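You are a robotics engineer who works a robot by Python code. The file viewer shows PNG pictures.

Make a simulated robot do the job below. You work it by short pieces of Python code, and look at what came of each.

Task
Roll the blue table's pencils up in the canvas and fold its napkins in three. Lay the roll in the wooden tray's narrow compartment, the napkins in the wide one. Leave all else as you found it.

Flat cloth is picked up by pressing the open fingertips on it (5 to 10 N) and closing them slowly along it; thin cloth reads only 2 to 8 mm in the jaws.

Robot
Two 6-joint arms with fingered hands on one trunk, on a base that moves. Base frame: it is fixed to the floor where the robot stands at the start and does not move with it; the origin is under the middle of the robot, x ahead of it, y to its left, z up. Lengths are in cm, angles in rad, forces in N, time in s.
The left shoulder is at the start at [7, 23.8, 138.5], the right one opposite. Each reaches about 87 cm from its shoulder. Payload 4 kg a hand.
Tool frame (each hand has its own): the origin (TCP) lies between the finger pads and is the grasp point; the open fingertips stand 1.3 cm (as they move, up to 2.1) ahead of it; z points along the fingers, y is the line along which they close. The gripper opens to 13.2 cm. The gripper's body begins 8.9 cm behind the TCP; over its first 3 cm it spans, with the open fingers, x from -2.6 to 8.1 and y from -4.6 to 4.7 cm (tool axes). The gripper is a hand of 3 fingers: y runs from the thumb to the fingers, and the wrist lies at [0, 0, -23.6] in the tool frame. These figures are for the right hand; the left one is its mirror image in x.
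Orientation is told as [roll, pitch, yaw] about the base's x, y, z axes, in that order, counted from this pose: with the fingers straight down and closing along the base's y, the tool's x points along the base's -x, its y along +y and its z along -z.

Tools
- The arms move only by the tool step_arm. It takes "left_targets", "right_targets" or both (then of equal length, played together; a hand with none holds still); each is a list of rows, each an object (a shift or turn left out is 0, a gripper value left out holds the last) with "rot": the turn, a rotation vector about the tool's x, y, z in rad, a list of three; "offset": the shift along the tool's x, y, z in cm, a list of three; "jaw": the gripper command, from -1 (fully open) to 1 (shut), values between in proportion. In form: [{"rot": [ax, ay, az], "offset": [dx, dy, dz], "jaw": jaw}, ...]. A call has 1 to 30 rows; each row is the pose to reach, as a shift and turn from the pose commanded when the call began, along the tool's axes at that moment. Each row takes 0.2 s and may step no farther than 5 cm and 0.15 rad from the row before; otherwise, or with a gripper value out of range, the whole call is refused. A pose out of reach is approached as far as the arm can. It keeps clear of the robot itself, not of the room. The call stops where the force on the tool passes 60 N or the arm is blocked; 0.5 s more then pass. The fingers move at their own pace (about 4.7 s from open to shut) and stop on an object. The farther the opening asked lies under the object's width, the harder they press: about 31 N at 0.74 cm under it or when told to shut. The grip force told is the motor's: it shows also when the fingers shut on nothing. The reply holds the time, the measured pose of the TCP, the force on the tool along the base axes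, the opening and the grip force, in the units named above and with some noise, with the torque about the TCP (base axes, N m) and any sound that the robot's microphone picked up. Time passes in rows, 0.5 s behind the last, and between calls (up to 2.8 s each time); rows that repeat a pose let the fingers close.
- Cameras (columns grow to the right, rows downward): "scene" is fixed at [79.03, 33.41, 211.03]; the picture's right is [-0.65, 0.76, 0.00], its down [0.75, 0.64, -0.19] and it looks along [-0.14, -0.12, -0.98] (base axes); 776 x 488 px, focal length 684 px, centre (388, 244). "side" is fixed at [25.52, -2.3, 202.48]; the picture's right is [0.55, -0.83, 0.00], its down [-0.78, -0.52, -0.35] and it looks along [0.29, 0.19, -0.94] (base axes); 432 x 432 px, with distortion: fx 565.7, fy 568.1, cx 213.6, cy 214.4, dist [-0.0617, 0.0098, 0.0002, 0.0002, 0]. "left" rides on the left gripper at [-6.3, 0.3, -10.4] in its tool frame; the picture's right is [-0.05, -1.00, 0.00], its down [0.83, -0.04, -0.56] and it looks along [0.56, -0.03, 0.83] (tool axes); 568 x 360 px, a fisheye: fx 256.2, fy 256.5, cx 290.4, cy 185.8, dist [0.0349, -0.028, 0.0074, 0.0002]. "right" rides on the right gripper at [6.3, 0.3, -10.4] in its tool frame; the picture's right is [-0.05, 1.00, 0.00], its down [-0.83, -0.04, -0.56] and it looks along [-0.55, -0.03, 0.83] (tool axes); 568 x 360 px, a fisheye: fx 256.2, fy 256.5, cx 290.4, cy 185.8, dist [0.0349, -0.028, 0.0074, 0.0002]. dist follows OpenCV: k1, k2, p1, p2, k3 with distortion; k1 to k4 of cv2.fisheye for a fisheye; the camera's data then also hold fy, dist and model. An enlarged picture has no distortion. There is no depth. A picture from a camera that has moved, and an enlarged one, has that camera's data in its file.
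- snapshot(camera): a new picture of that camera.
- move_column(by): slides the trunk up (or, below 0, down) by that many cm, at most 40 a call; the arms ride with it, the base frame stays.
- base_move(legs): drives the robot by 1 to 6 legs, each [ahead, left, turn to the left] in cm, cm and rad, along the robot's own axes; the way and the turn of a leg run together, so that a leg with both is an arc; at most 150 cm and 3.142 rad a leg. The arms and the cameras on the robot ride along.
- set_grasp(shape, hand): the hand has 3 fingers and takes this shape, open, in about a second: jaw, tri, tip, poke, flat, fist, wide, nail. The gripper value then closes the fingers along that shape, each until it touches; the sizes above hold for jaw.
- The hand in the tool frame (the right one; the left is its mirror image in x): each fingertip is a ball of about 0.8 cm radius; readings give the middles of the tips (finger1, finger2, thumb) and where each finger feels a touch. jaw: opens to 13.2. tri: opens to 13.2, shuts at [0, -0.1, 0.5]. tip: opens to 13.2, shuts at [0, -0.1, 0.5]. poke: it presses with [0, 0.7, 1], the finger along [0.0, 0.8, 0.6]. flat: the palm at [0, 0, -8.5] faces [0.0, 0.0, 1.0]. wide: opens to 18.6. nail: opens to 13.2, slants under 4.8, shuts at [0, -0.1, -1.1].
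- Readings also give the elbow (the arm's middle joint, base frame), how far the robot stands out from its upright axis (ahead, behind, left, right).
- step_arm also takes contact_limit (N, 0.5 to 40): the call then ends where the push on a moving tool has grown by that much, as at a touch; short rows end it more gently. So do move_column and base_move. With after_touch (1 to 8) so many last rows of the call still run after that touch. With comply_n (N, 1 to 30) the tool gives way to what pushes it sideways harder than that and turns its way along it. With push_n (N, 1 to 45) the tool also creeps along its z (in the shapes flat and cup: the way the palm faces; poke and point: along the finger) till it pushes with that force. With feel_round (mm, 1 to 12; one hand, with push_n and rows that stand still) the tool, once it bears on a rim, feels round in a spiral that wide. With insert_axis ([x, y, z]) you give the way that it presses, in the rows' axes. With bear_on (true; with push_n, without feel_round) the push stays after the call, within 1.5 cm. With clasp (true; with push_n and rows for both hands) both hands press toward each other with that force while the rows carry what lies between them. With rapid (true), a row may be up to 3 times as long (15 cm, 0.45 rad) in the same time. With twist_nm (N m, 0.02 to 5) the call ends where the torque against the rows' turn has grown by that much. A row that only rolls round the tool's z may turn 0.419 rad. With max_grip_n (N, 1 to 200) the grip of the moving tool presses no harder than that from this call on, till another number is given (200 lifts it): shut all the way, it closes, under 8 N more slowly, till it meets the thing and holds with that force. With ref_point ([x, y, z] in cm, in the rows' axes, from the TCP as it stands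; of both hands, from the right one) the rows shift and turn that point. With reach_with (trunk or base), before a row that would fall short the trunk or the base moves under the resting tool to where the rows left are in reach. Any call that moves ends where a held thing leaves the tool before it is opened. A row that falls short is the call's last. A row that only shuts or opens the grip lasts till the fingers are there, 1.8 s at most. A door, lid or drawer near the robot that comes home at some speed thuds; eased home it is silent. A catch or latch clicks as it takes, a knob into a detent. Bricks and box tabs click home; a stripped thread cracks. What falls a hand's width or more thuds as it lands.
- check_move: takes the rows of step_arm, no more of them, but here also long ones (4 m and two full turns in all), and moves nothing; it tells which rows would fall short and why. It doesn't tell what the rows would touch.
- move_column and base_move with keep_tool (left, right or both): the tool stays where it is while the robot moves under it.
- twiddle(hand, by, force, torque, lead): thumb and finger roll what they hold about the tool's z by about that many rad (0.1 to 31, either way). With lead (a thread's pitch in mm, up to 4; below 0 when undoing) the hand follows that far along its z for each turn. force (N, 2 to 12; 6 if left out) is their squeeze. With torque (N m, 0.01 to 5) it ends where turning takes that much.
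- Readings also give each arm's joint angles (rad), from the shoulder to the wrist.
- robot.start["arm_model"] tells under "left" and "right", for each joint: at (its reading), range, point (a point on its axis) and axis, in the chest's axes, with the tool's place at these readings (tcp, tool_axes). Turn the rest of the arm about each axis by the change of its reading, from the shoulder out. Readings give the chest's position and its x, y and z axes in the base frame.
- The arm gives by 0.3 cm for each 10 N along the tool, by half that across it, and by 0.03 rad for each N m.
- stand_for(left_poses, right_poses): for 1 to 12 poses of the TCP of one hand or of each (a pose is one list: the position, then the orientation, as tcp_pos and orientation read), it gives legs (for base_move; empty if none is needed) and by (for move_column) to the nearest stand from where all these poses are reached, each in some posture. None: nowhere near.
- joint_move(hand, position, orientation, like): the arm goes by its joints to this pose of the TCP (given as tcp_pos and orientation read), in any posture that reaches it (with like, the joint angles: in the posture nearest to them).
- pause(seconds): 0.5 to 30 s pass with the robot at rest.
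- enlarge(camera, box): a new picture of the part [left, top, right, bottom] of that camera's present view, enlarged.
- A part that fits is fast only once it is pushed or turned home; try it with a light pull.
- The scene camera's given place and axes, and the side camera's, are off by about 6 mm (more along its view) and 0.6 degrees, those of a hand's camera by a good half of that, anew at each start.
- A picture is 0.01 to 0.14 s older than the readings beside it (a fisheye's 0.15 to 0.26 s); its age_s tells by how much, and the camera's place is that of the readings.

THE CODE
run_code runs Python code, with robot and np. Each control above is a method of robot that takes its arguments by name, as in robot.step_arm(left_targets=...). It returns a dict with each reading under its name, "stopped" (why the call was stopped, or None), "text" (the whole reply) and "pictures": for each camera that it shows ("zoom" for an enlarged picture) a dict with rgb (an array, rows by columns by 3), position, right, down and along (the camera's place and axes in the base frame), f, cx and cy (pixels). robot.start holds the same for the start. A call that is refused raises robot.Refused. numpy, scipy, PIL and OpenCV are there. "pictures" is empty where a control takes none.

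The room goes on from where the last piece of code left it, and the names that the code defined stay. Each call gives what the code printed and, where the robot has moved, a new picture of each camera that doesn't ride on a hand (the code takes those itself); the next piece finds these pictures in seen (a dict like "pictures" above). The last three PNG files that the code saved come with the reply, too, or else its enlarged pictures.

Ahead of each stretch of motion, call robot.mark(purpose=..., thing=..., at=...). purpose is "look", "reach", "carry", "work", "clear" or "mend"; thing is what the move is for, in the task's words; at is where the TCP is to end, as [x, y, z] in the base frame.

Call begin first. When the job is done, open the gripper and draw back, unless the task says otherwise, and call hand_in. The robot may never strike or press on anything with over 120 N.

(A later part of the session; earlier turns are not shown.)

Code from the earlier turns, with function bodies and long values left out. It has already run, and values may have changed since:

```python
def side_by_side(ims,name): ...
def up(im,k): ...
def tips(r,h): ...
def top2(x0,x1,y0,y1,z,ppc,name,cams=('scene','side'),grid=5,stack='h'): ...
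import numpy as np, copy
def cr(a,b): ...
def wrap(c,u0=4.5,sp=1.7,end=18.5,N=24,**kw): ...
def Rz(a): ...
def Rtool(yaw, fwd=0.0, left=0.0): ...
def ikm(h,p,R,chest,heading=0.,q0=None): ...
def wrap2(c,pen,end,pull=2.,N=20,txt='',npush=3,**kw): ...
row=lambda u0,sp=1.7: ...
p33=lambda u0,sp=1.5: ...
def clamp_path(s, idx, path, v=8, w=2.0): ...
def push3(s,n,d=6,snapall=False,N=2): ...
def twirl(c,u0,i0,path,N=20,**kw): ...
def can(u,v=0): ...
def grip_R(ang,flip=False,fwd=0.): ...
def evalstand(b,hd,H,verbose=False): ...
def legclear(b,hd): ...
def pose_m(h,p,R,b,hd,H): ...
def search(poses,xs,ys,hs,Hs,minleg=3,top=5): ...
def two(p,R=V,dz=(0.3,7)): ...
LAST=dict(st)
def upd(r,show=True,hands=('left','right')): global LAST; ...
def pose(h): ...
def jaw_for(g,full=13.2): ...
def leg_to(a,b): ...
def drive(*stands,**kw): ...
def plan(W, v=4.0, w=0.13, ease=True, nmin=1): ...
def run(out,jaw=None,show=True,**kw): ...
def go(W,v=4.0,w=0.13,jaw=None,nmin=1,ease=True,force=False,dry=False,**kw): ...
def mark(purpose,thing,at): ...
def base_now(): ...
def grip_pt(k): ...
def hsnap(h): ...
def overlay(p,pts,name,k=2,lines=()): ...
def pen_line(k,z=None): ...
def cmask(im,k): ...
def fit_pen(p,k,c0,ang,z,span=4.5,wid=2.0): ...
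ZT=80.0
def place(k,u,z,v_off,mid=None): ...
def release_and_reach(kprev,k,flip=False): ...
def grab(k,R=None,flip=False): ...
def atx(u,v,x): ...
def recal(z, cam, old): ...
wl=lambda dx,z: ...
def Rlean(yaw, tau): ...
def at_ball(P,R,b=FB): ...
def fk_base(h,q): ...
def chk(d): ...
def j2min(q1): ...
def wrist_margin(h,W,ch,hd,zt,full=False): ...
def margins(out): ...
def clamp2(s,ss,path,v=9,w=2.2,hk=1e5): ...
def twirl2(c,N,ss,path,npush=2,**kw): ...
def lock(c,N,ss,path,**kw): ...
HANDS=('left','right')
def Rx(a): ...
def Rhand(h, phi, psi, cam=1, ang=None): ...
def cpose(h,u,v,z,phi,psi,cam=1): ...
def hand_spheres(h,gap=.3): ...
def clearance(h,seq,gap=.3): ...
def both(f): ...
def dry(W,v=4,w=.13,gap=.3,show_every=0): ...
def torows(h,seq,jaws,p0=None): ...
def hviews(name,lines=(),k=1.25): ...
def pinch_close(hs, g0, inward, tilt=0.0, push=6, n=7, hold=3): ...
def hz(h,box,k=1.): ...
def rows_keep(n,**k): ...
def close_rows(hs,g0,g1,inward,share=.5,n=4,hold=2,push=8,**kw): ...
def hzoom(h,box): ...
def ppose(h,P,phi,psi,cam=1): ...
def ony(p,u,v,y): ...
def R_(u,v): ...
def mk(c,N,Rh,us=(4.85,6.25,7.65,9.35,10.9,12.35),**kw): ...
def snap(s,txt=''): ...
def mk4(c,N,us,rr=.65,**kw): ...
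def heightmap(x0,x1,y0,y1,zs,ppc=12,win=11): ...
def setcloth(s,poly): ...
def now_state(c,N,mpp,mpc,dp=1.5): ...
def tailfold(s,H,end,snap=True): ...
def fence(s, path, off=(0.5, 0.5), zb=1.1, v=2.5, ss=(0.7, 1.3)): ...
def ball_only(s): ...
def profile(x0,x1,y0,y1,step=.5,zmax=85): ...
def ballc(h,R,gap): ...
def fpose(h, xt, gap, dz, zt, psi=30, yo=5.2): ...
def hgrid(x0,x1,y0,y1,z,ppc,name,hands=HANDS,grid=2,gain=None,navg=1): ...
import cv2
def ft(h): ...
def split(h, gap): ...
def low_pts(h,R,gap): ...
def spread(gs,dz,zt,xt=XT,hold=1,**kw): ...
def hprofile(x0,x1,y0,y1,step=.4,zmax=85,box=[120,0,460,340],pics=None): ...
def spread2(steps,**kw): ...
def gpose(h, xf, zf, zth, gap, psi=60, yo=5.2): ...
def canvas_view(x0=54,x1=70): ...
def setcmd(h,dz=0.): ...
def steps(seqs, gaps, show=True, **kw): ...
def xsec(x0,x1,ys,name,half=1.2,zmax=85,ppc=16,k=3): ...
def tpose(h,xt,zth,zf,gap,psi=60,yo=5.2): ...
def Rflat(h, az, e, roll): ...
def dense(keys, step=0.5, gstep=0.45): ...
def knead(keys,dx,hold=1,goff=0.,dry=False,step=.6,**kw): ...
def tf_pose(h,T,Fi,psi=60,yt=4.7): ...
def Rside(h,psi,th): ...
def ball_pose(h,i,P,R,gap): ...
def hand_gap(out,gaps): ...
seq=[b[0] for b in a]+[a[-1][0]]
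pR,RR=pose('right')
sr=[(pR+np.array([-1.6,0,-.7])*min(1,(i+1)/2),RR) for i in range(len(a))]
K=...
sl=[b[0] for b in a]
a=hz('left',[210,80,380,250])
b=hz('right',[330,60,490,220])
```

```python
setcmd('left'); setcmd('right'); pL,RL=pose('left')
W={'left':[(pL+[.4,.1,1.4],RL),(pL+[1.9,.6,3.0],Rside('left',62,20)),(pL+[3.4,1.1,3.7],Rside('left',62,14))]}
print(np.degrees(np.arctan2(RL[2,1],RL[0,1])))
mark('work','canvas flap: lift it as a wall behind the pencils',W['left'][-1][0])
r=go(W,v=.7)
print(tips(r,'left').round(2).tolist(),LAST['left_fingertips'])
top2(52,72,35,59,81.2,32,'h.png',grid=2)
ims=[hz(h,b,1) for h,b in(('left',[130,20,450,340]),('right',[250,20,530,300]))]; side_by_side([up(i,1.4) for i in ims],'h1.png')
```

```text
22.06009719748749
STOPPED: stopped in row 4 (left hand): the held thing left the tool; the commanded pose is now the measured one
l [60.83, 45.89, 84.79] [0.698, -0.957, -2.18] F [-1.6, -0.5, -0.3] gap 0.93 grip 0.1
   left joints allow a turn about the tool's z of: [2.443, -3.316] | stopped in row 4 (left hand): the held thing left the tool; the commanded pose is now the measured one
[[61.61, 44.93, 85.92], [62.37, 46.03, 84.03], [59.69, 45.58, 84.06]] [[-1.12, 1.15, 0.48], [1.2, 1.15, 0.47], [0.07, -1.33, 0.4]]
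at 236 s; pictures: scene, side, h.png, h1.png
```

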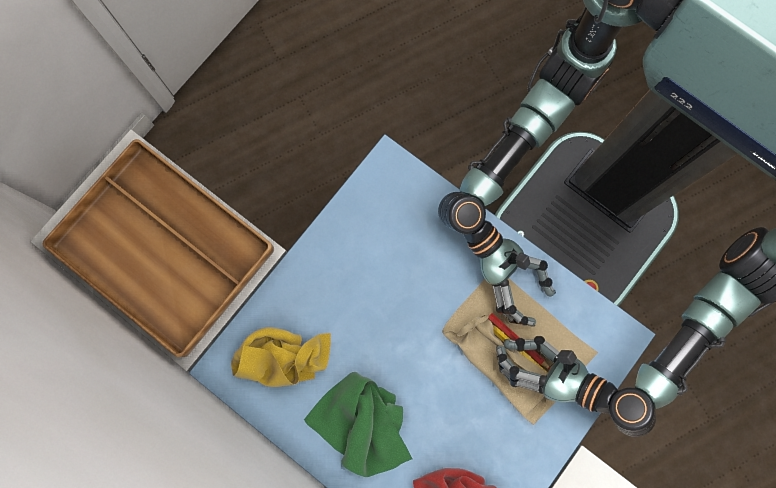

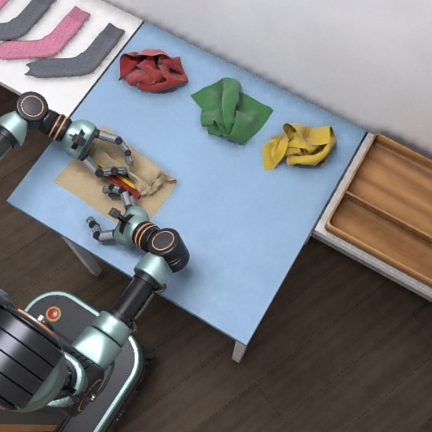

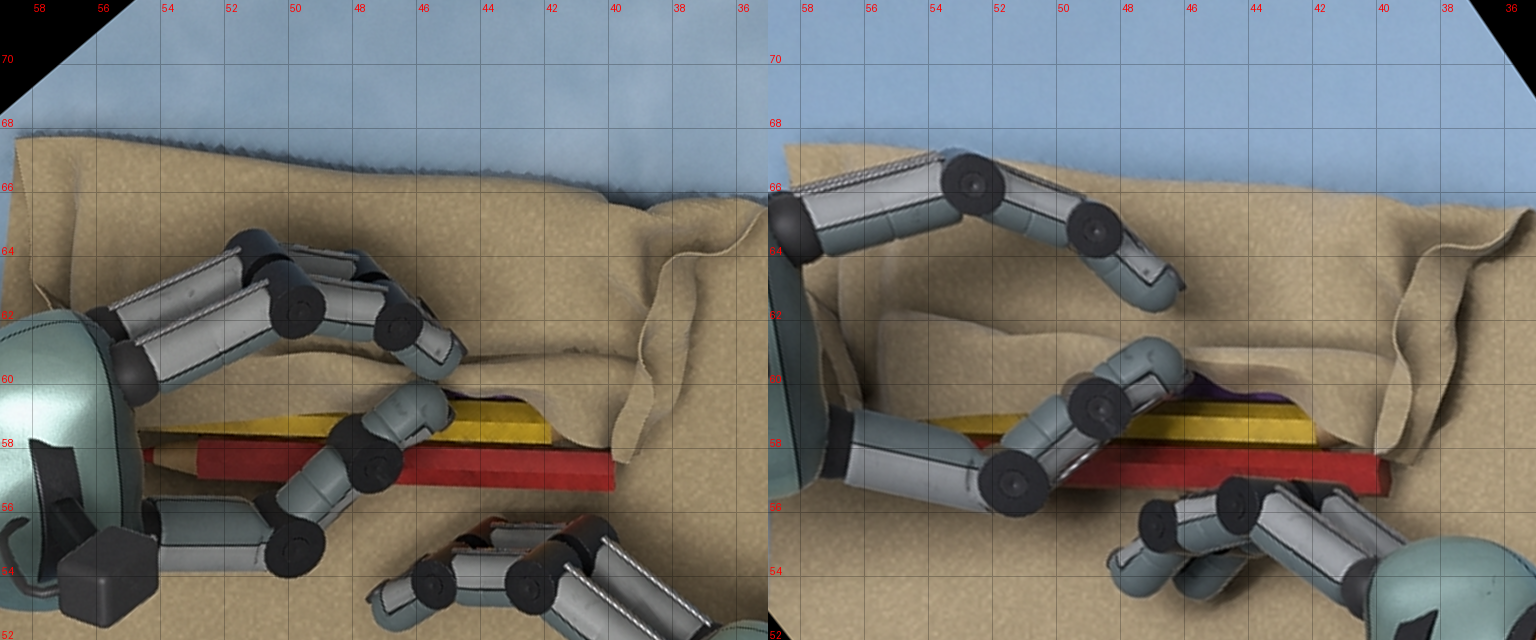

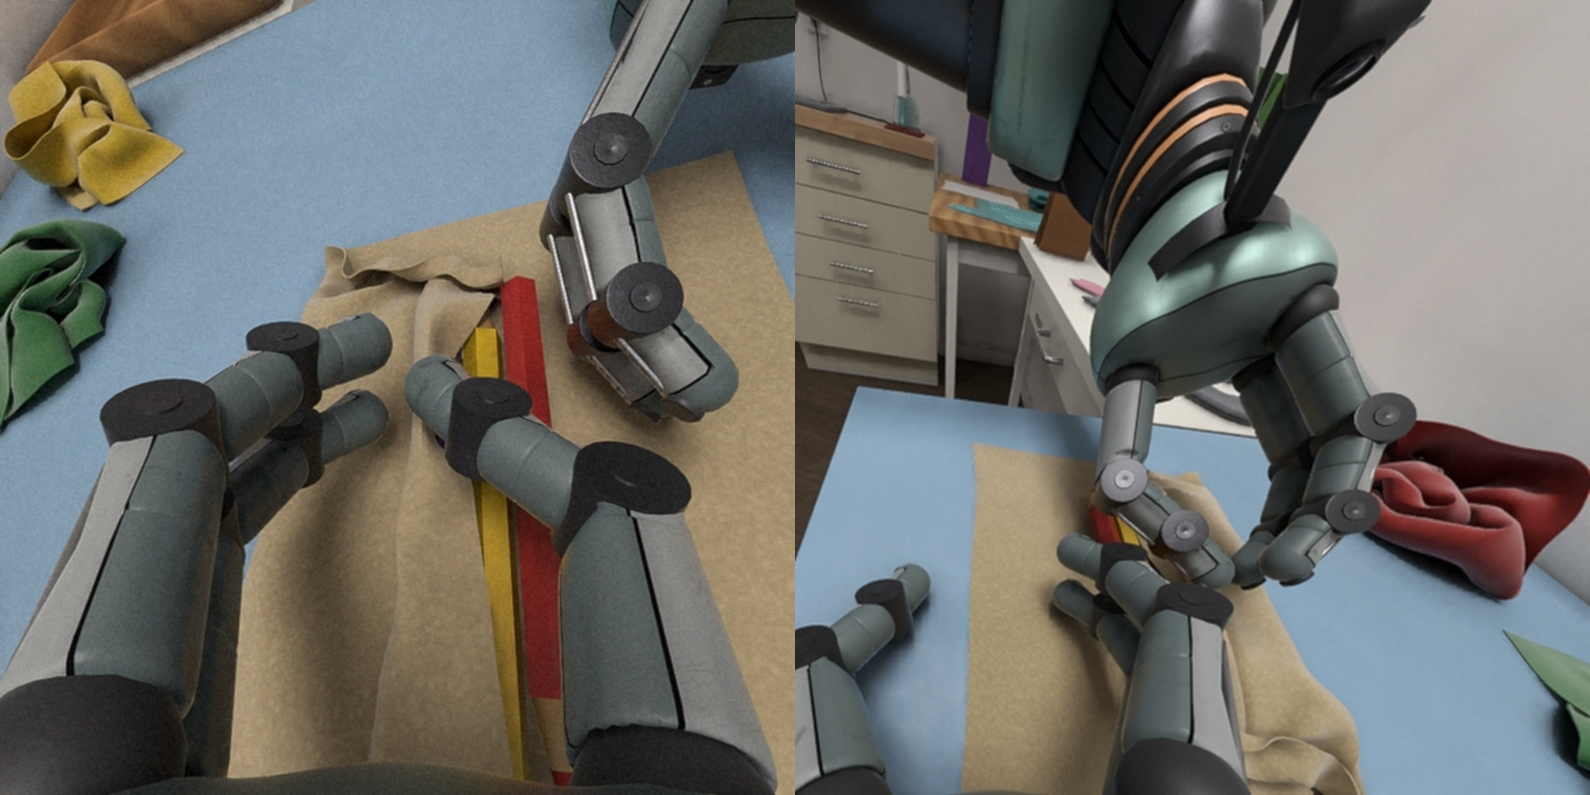

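```python
setcmd('left')
K=[((58.9,3.5),(62.2,3.6),63,-1.35),((58.3,2.7),(62.1,3.0),65,-1.35),((58.3,2.16),(62.0,2.55),66,-1.35),((58.75,2.16),(62.0,2.4),66,-1.35),((59.2,2.2),(61.95,2.3),65,-1.35),((59.5,2.3),(61.9,2.25),63,-1.35)]
a=[tf_pose('left',*k) for k in K]; sl=[b[0] for b in a]; print([round(b[1],2) for b in a])
p,R=sl[-1]; sl+=[(p+[0,0,.05],R)]+[(p+[0,0,.12],R)]*4
r=steps({'left':sl},[b[1] for b in a]+[.2,0,0,0,0])
print(LAST['left_fingertips'])
a=hz('left',[210,80,380,250]); b=hz('right',[330,110,490,270])
side_by_side([cv2.resize(a,(760,760)),cv2.resize(b,(760,760))],'h1.png')
```

```text
[np.float64(1.46), np.float64(1.99), np.float64(1.9), np.float64(1.41), np.float64(0.86), np.float64(0.48)]
l [60.43, 45.84, 83.1] [0.829, -0.927, -2.286] F [-1.3, -0.1, -0.3] gap 0.23 grip 31.3
   left_mean force: [-1.36, -0.24, -0.25] | right_mean force: [-0.05, 1.16, -0.49] | left joints allow a turn about the tool's z of: [2.443, -3.491]
  tips [[59.99, 45.22, 84.06], [61.55, 46.13, 82.33], [60.42, 45.84, 83.05]]
[[-1.22, 0.03, 0.08], [1.19, 0.66, 0.28], [0.04, -0.03, 0.02]]
at 239 s; pictures: scene, side, h1.png
```

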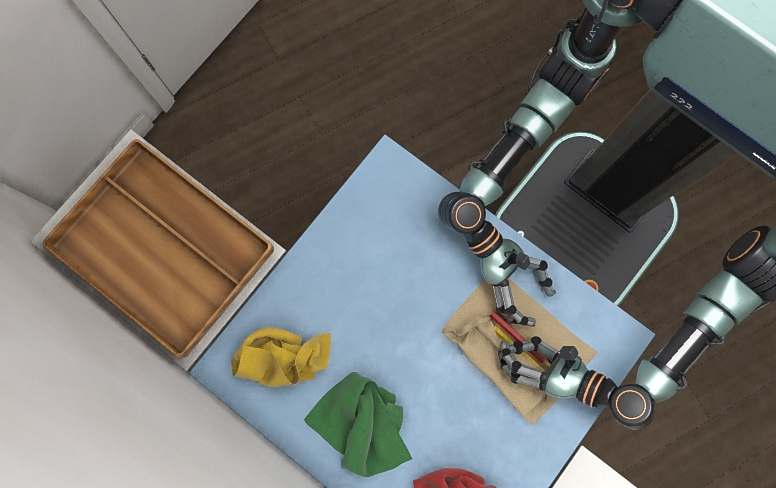

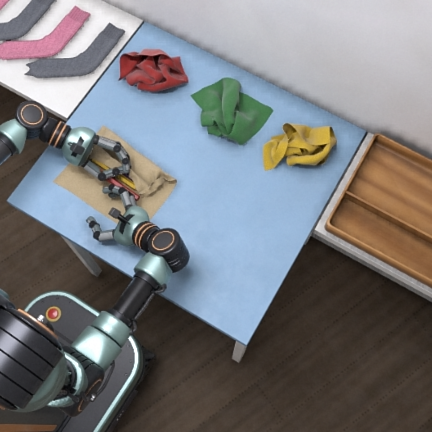

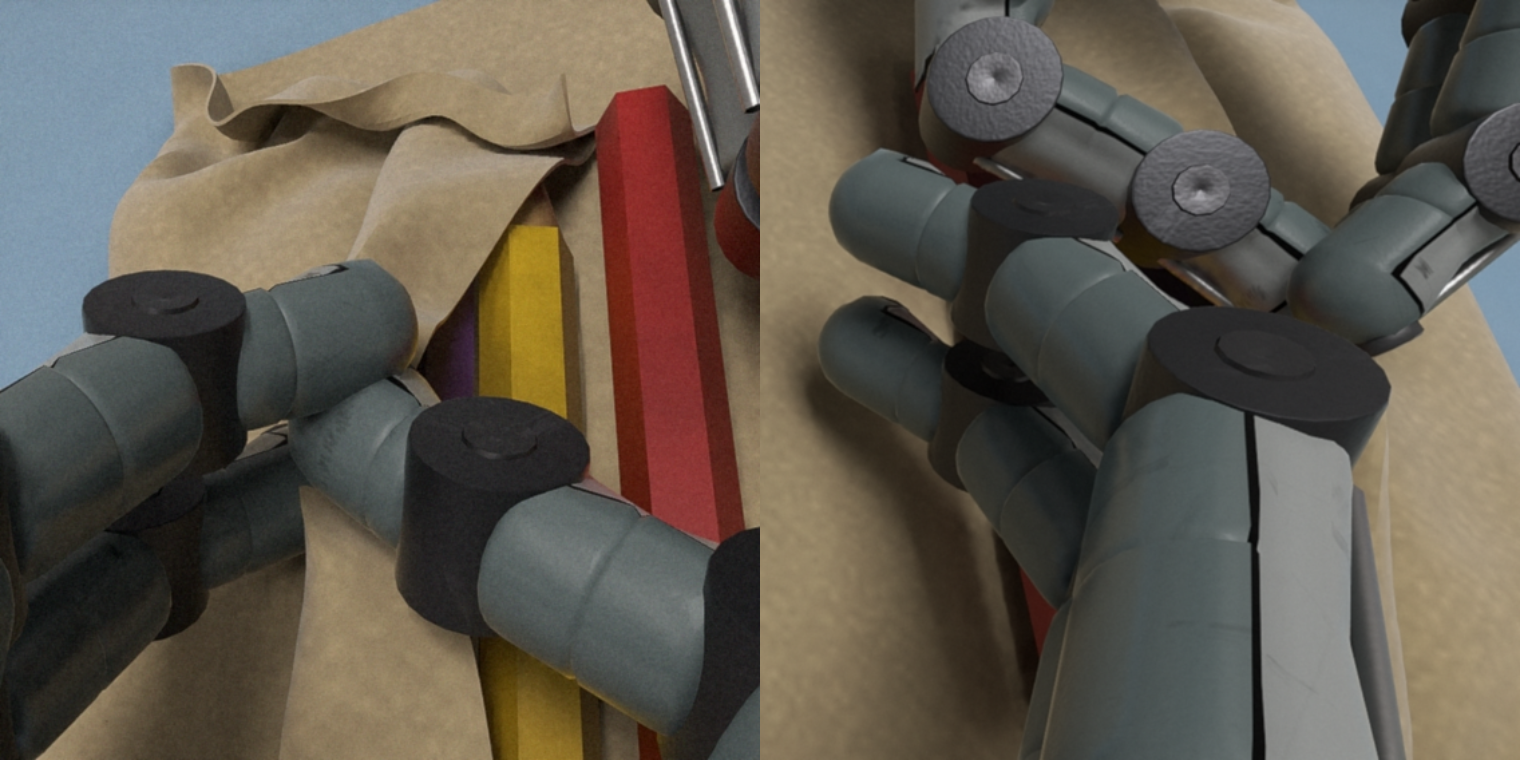

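```python
setcmd('left'); pL,RL=pose('left')
W={'left':[(pL+[.4,.1,1.4],RL),(pL+[1.9,.6,3.0],Rside('left',62,22)),(pL+[3.4,1.1,3.7],Rside('left',62,18))]}
mark('work','canvas flap: lift it as a wall behind the pencils',W['left'][-1][0])
r=go(W,v=.7)
print(tips(r,'left').round(2).tolist(),LAST['left_fingertips'])
top2(52,72,35,59,81.2,32,'h.png',grid=2)
ims=[hz(h,b,1) for h,b in(('left',[130,20,450,340]),('right',[270,40,530,300]))]; side_by_side([up(i,1.4) for i in ims],'h1.png')
```

```text
l [63.8, 46.88, 86.81] [0.614, -0.993, -2.107] F [-1.6, -0.3, -0.3] gap 0.21 grip 31.2
   left joints allow a turn about the tool's z of: [2.618, -3.316]
[[63.5, 46.24, 87.81], [64.76, 47.25, 85.86], [63.79, 46.88, 86.76]] [[-1.22, 0.03, 0.08], [1.24, 0.61, 0.24], [0.04, -0.03, 0.02]]
at 242 s; pictures: scene, side, h.png, h1.png
```

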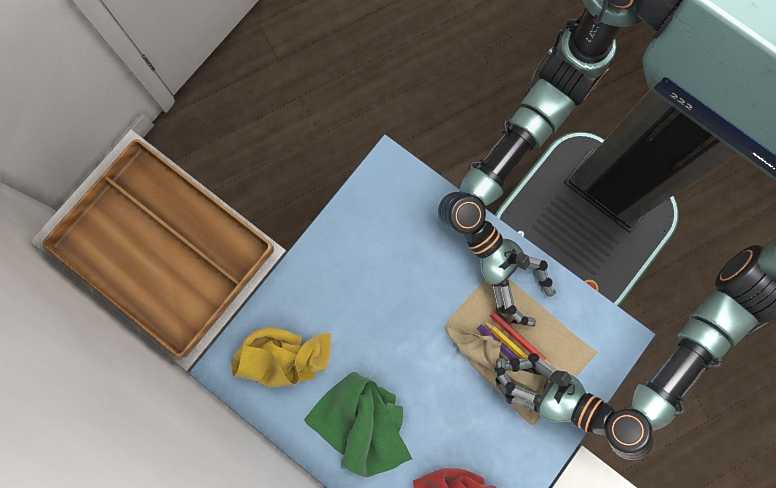

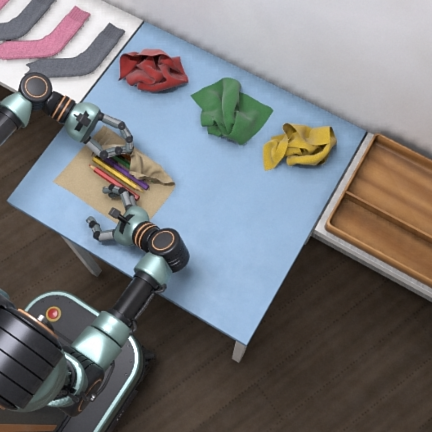

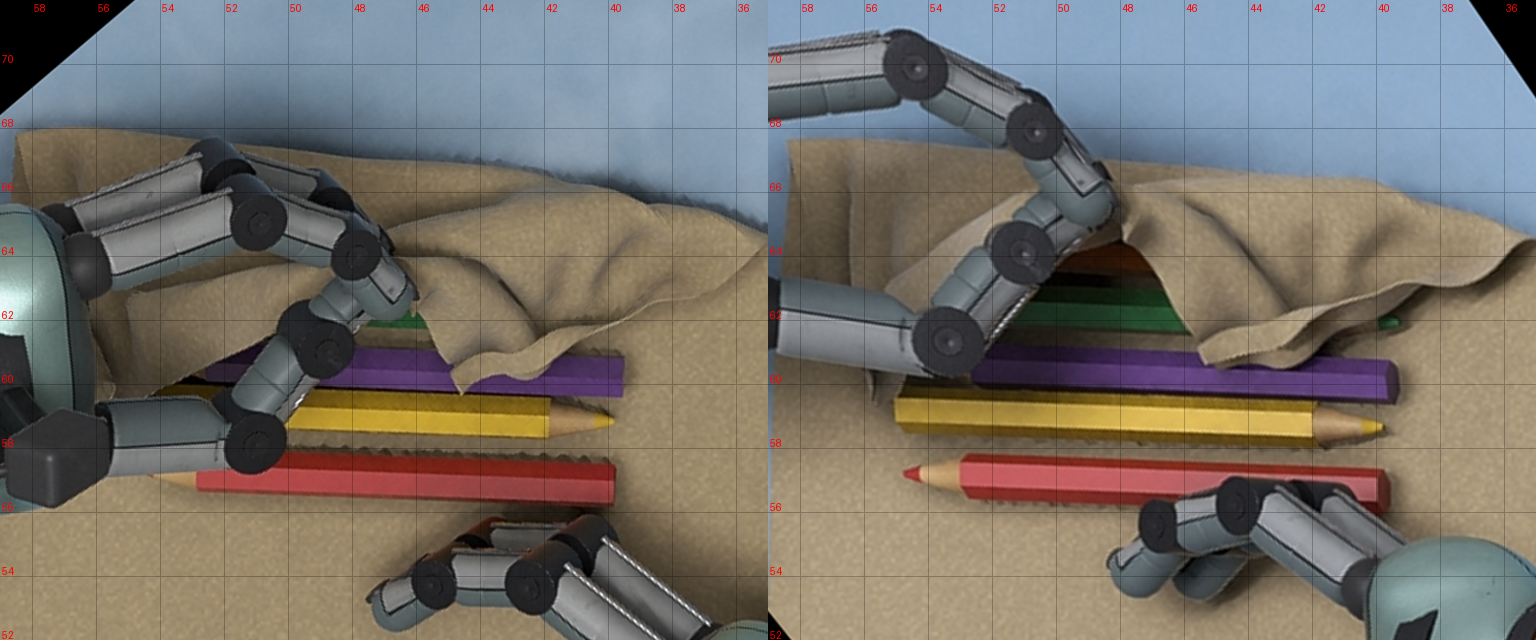

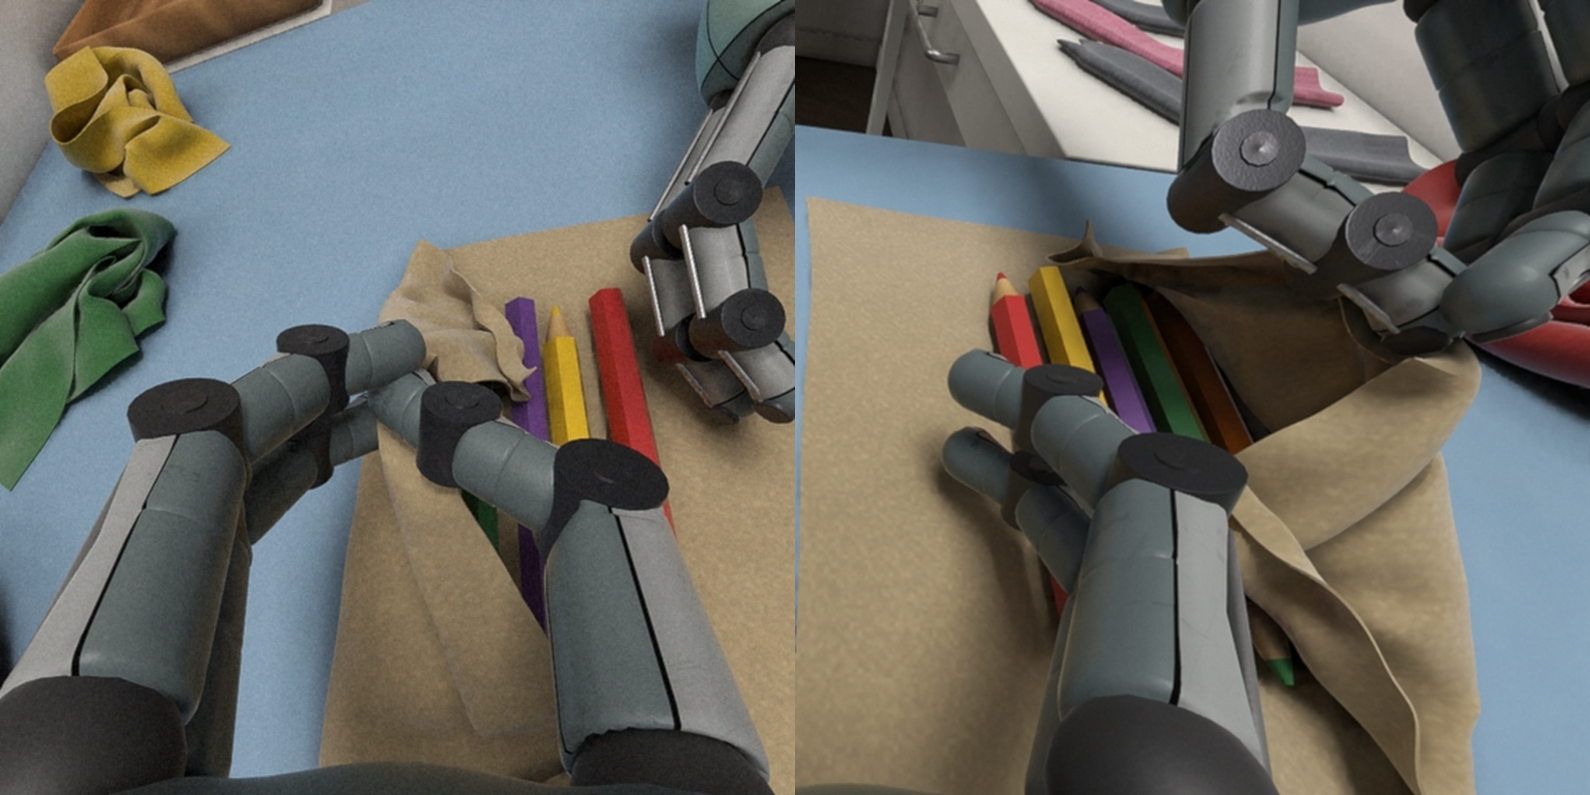

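```python
setcmd('left'); setcmd('right'); pL,RL=pose('left')
def fence_pose(x,z,y=47.0,psi=66):
    (p,R),g=tf_pose('right',(x-7.45,z+.35),(x,z),psi,0); B=ballc('right',R,5.78); return np.array([x,y,ZT+z])-B[2],R
def wall_pose(x,z,th,y=47.3,psi=62):
    R=Rside('left',psi,th); return np.array([x,y,ZT+z])-R@np.array([1.24,.61,.24]),R
W={'right':[fence_pose(54.9,1.15,46.7),fence_pose(55.7,1.1),fence_pose(57.2,1.1),fence_pose(59.9,1.1)],
   'left':[wall_pose(65.2,5.9,16),wall_pose(65.6,5.9,14),wall_pose(66.3,5.8,12),wall_pose(68.3,4.5,10)]}
out=dry(W,v=[.8,.5,.5,.5],gap=1); print(hand_gap(out,{'left':0,'right':5.8}))
mark('work','pencils: push the row into the fold of the canvas',W['right'][-1][0])
r=go(W,v=[.8,.5,.5,.5])
for h in HANDS: print(tips(r,h).round(2).tolist())
print(LAST['left_fingertips'])
top2(52,74,35,59,81.2,32,'h.png',grid=2)
ims=[hz(h,b,1) for h,b in(('left',[130,20,450,340]),('right',[270,40,530,300]))]; side_by_side([up(i,1.4) for i in ims],'h1.png')
```

```text
rows 14 knots [ 2  4  7 13] {'right': (0.11, 4, 0.02, [0.12, -0.04, 0.0, 1.27, 1.13, -1.43, -0.25]), 'left': (0.09, 0, 0.02, [0.51, -0.06, 0.0, 0.87, 1.06, -1.39, -0.31])}
right table clearance at knots [ 0. -0. -0. -0.] min -0.01 wall 39.0
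left table clearance at knots [5.1 5.1 5.  3.7] min 3.68 wall 27.4
['every row is in reach'] 
[5.7 5.2 4.9 4.8 4.7 4.6 4.5 4.4 4.2 4.1 3.9 3.7 3.5 3.5]
r [56.07, 47.0, 82.1] [0.265, 1.14, -1.33] F [-1.9, 1.2, 3.4] gap 5.78 grip 0.0
l [67.43, 46.95, 85.59] [0.34, -1.056, -1.871] F [-1.2, -0.2, -0.2] gap 0.15 grip 30.6
   right_touch: [-, [-1.69, 4.97, -0.51], -] | left joints allow a turn about the tool's z of: [2.618, -3.316] | right joints allow a turn about the tool's z of: [3.142, -2.618]
[[67.29, 46.31, 86.62], [68.23, 47.22, 84.42], [67.41, 46.95, 85.54]]
[[59.69, 48.01, 83.26], [59.89, 46.99, 81.21], [52.34, 47.35, 81.58]]
[[-1.22, 0.03, 0.08], [1.26, 0.6, 0.37], [0.04, -0.03, 0.02]]
at 250 s; pictures: scene, side, h.png, h1.png
```

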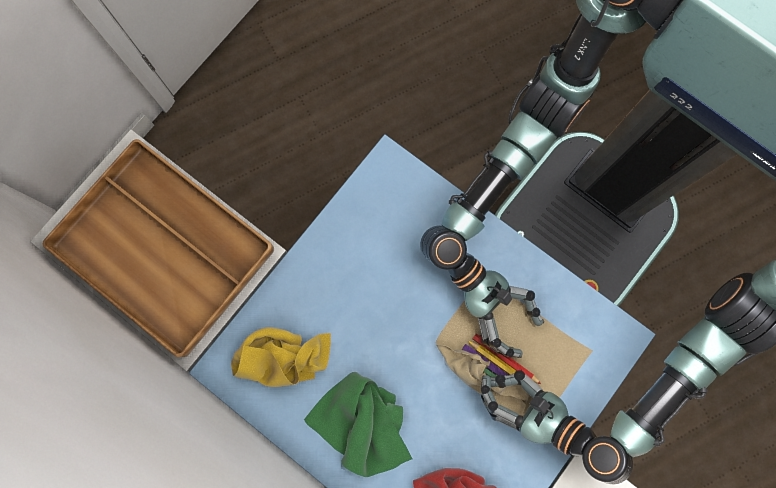

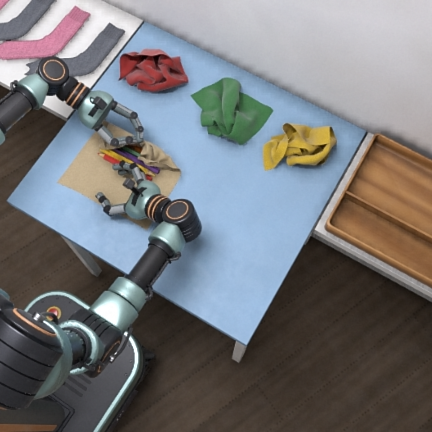

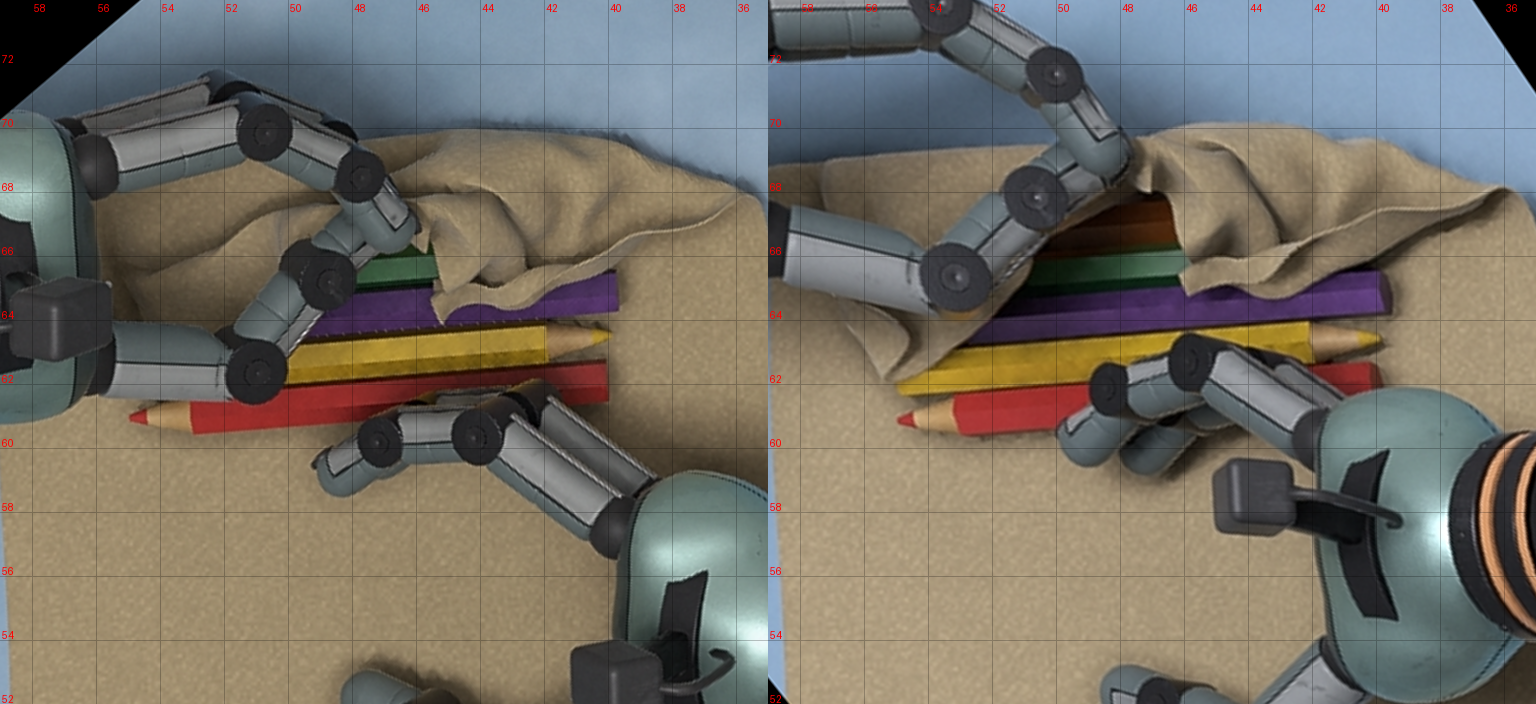

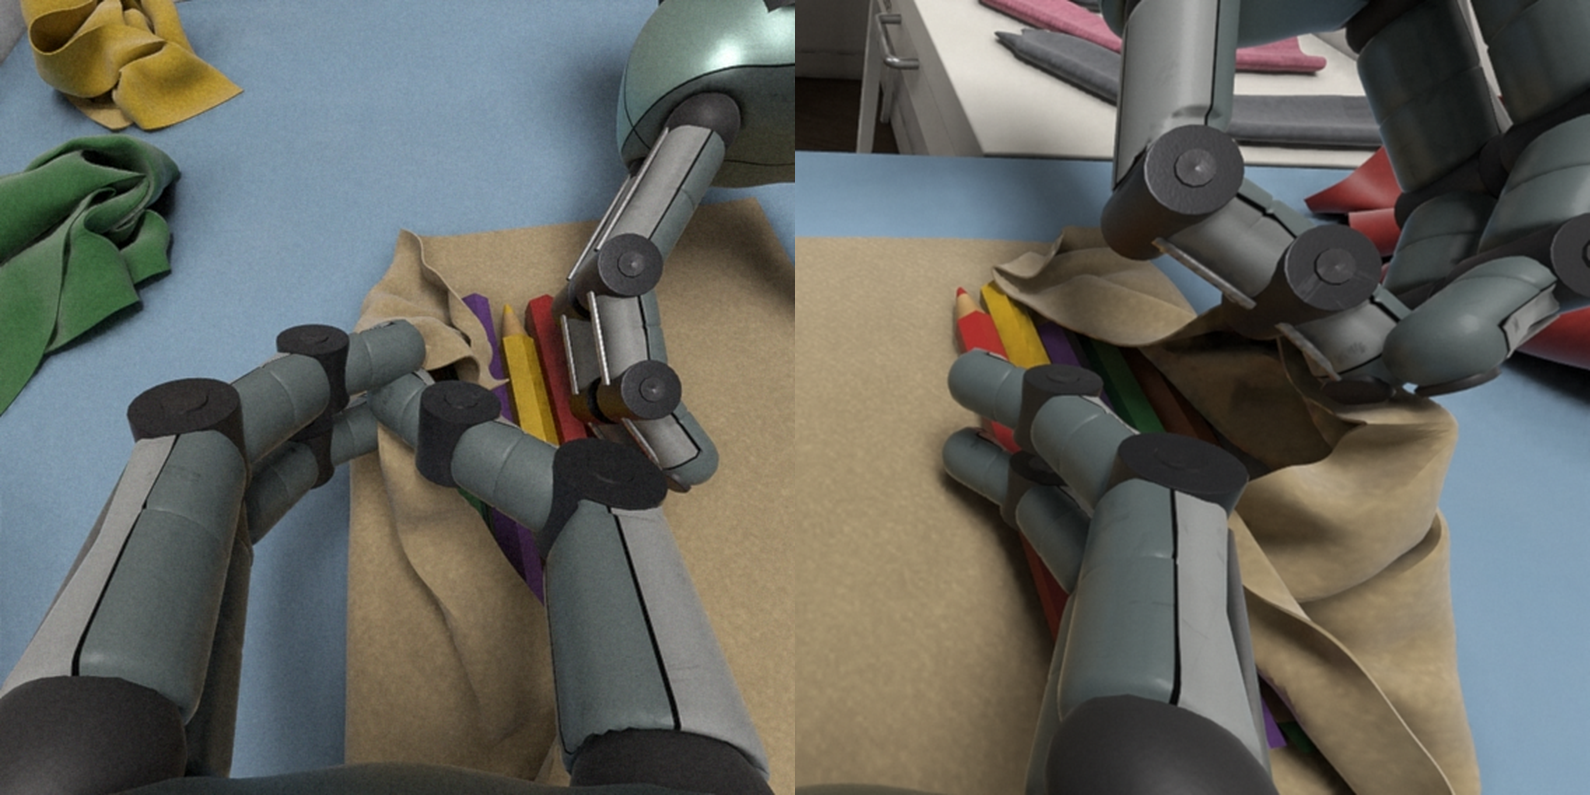

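```python
top2(44,76,30,64,80.1,23,'t.png',grid=2)
```

```text
at 250 s; pictures: t.png
```

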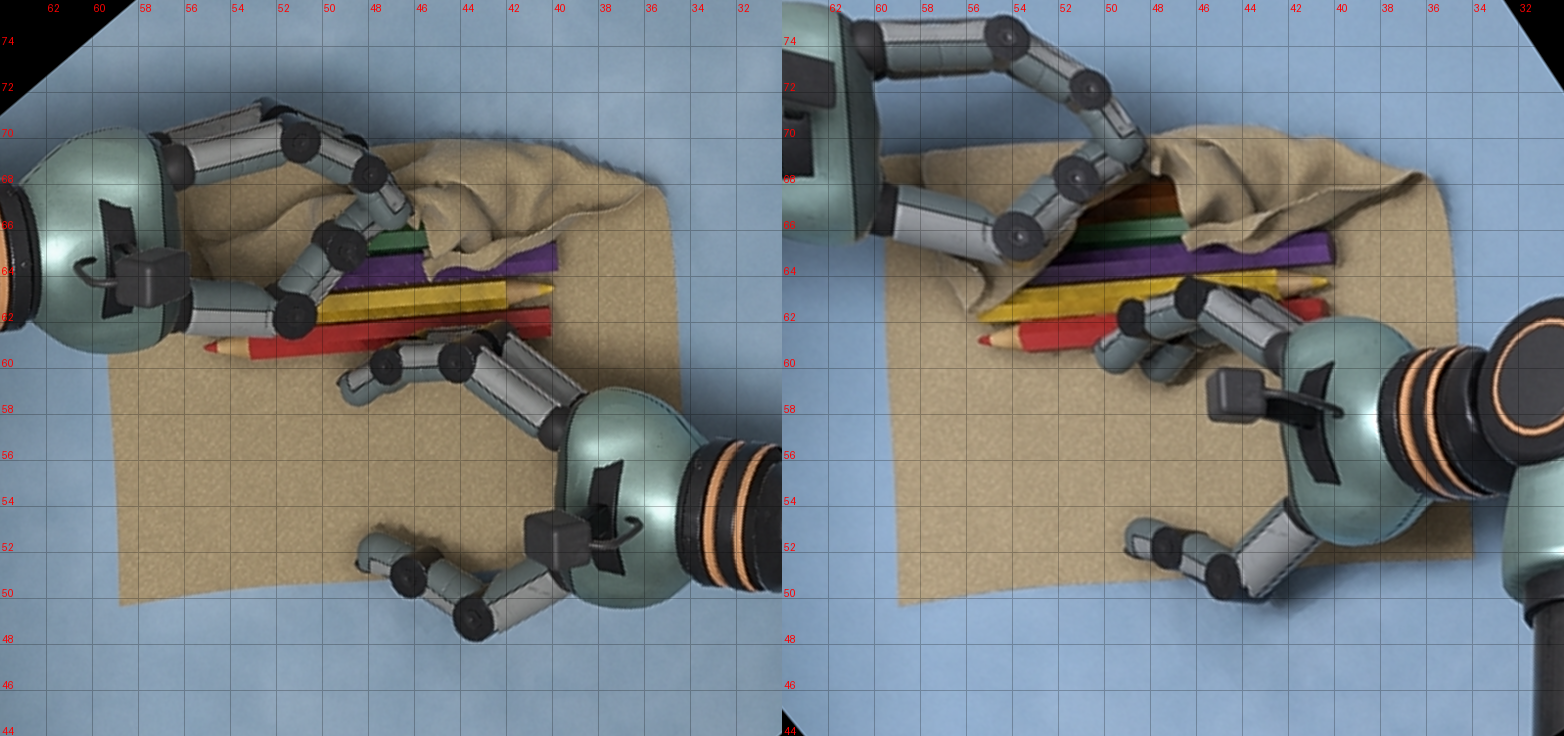

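```python
setcmd('left'); setcmd('right',-.08)
mark('work','canvas flap: lift it to tumble the rear pencils onto the row',wall_pose(66.8,8.6,6)[0])
r=go({'left':[wall_pose(68.3,5.9,7),wall_pose(67.7,7.3,5)]},v=.45)
print(tips(r,'left').round(2).tolist(),LAST['left_fingertips'],LAST['right_ft_force'])
def gviews():
    top2(54,74,35,59,81.4,32,'h.png',grid=2)
    ims=[hz(h,b,1) for h,b in(('left',[130,20,450,340]),('right',[290,70,500,280]))]; side_by_side([up(i,1.4) for i in ims],'h1.png')
gviews()
```

```text
l [66.98, 46.89, 88.37] [0.192, -1.079, -1.74] F [-1.0, -0.6, -0.3] gap 0.15 grip 30.7
   right_touch: [-, [-1.71, 5.11, -0.49], -] | left joints allow a turn about the tool's z of: [2.793, -3.142]
[[66.92, 46.25, 89.41], [67.69, 47.15, 87.14], [66.95, 46.89, 88.32]] [[-1.22, 0.03, 0.08], [1.26, 0.6, 0.37], [0.04, -0.03, 0.02]] [-1.2, 1.2, 2.6]
at 253 s; pictures: scene, side, h.png, h1.png
```

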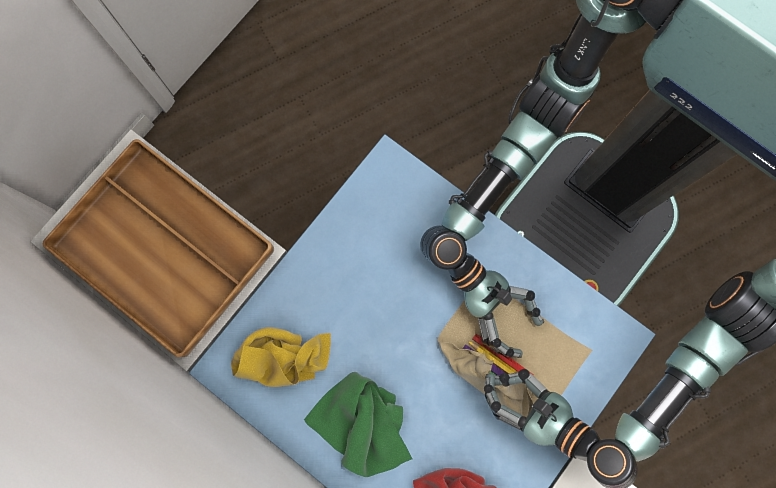

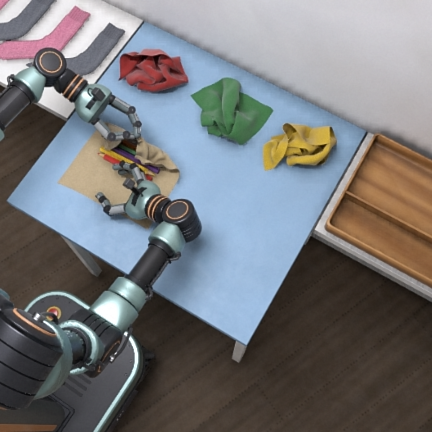

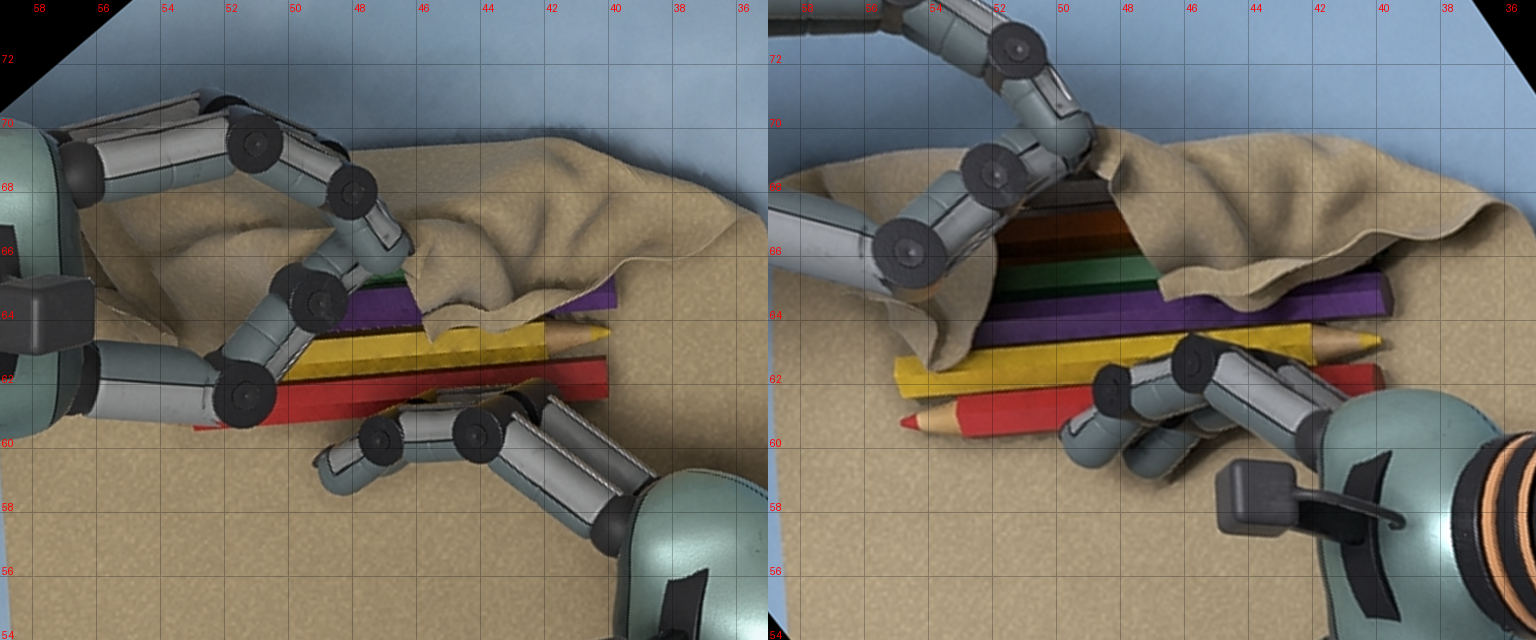

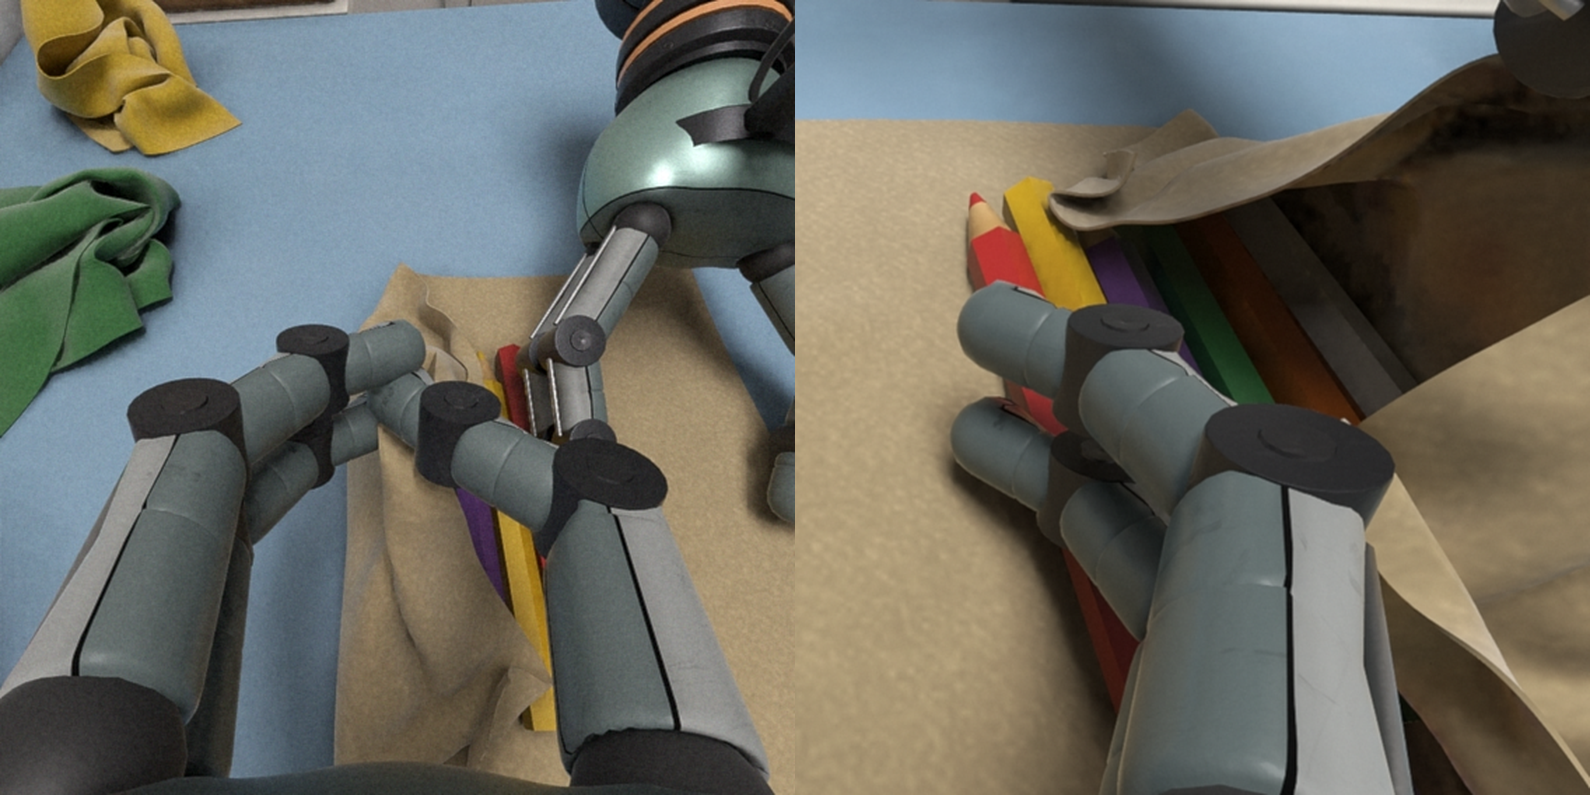

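```python
r=go({'left':[wall_pose(66.6,9.2,5)]},v=.4)
print(tips(r,'left').round(2).tolist(),LAST['left_fingertips'],LAST['right_ft_force'])
gviews()
```

```text
l [65.91, 46.97, 90.33] [0.178, -1.073, -1.728] F [-1.0, -0.2, -0.7] gap 0.13 grip 30.8
   right_touch: [-, [-1.71, 5.14, -0.58], -] | left joints allow a turn about the tool's z of: [2.967, -2.967]
[[65.85, 46.32, 91.37], [66.62, 47.24, 89.1], [65.88, 46.97, 90.28]] [[-1.22, 0.03, 0.08], [1.26, 0.6, 0.37], [0.04, -0.03, 0.02]] [-1.1, 1.2, 2.8]
at 259 s; pictures: scene, side, h.png, h1.png
```

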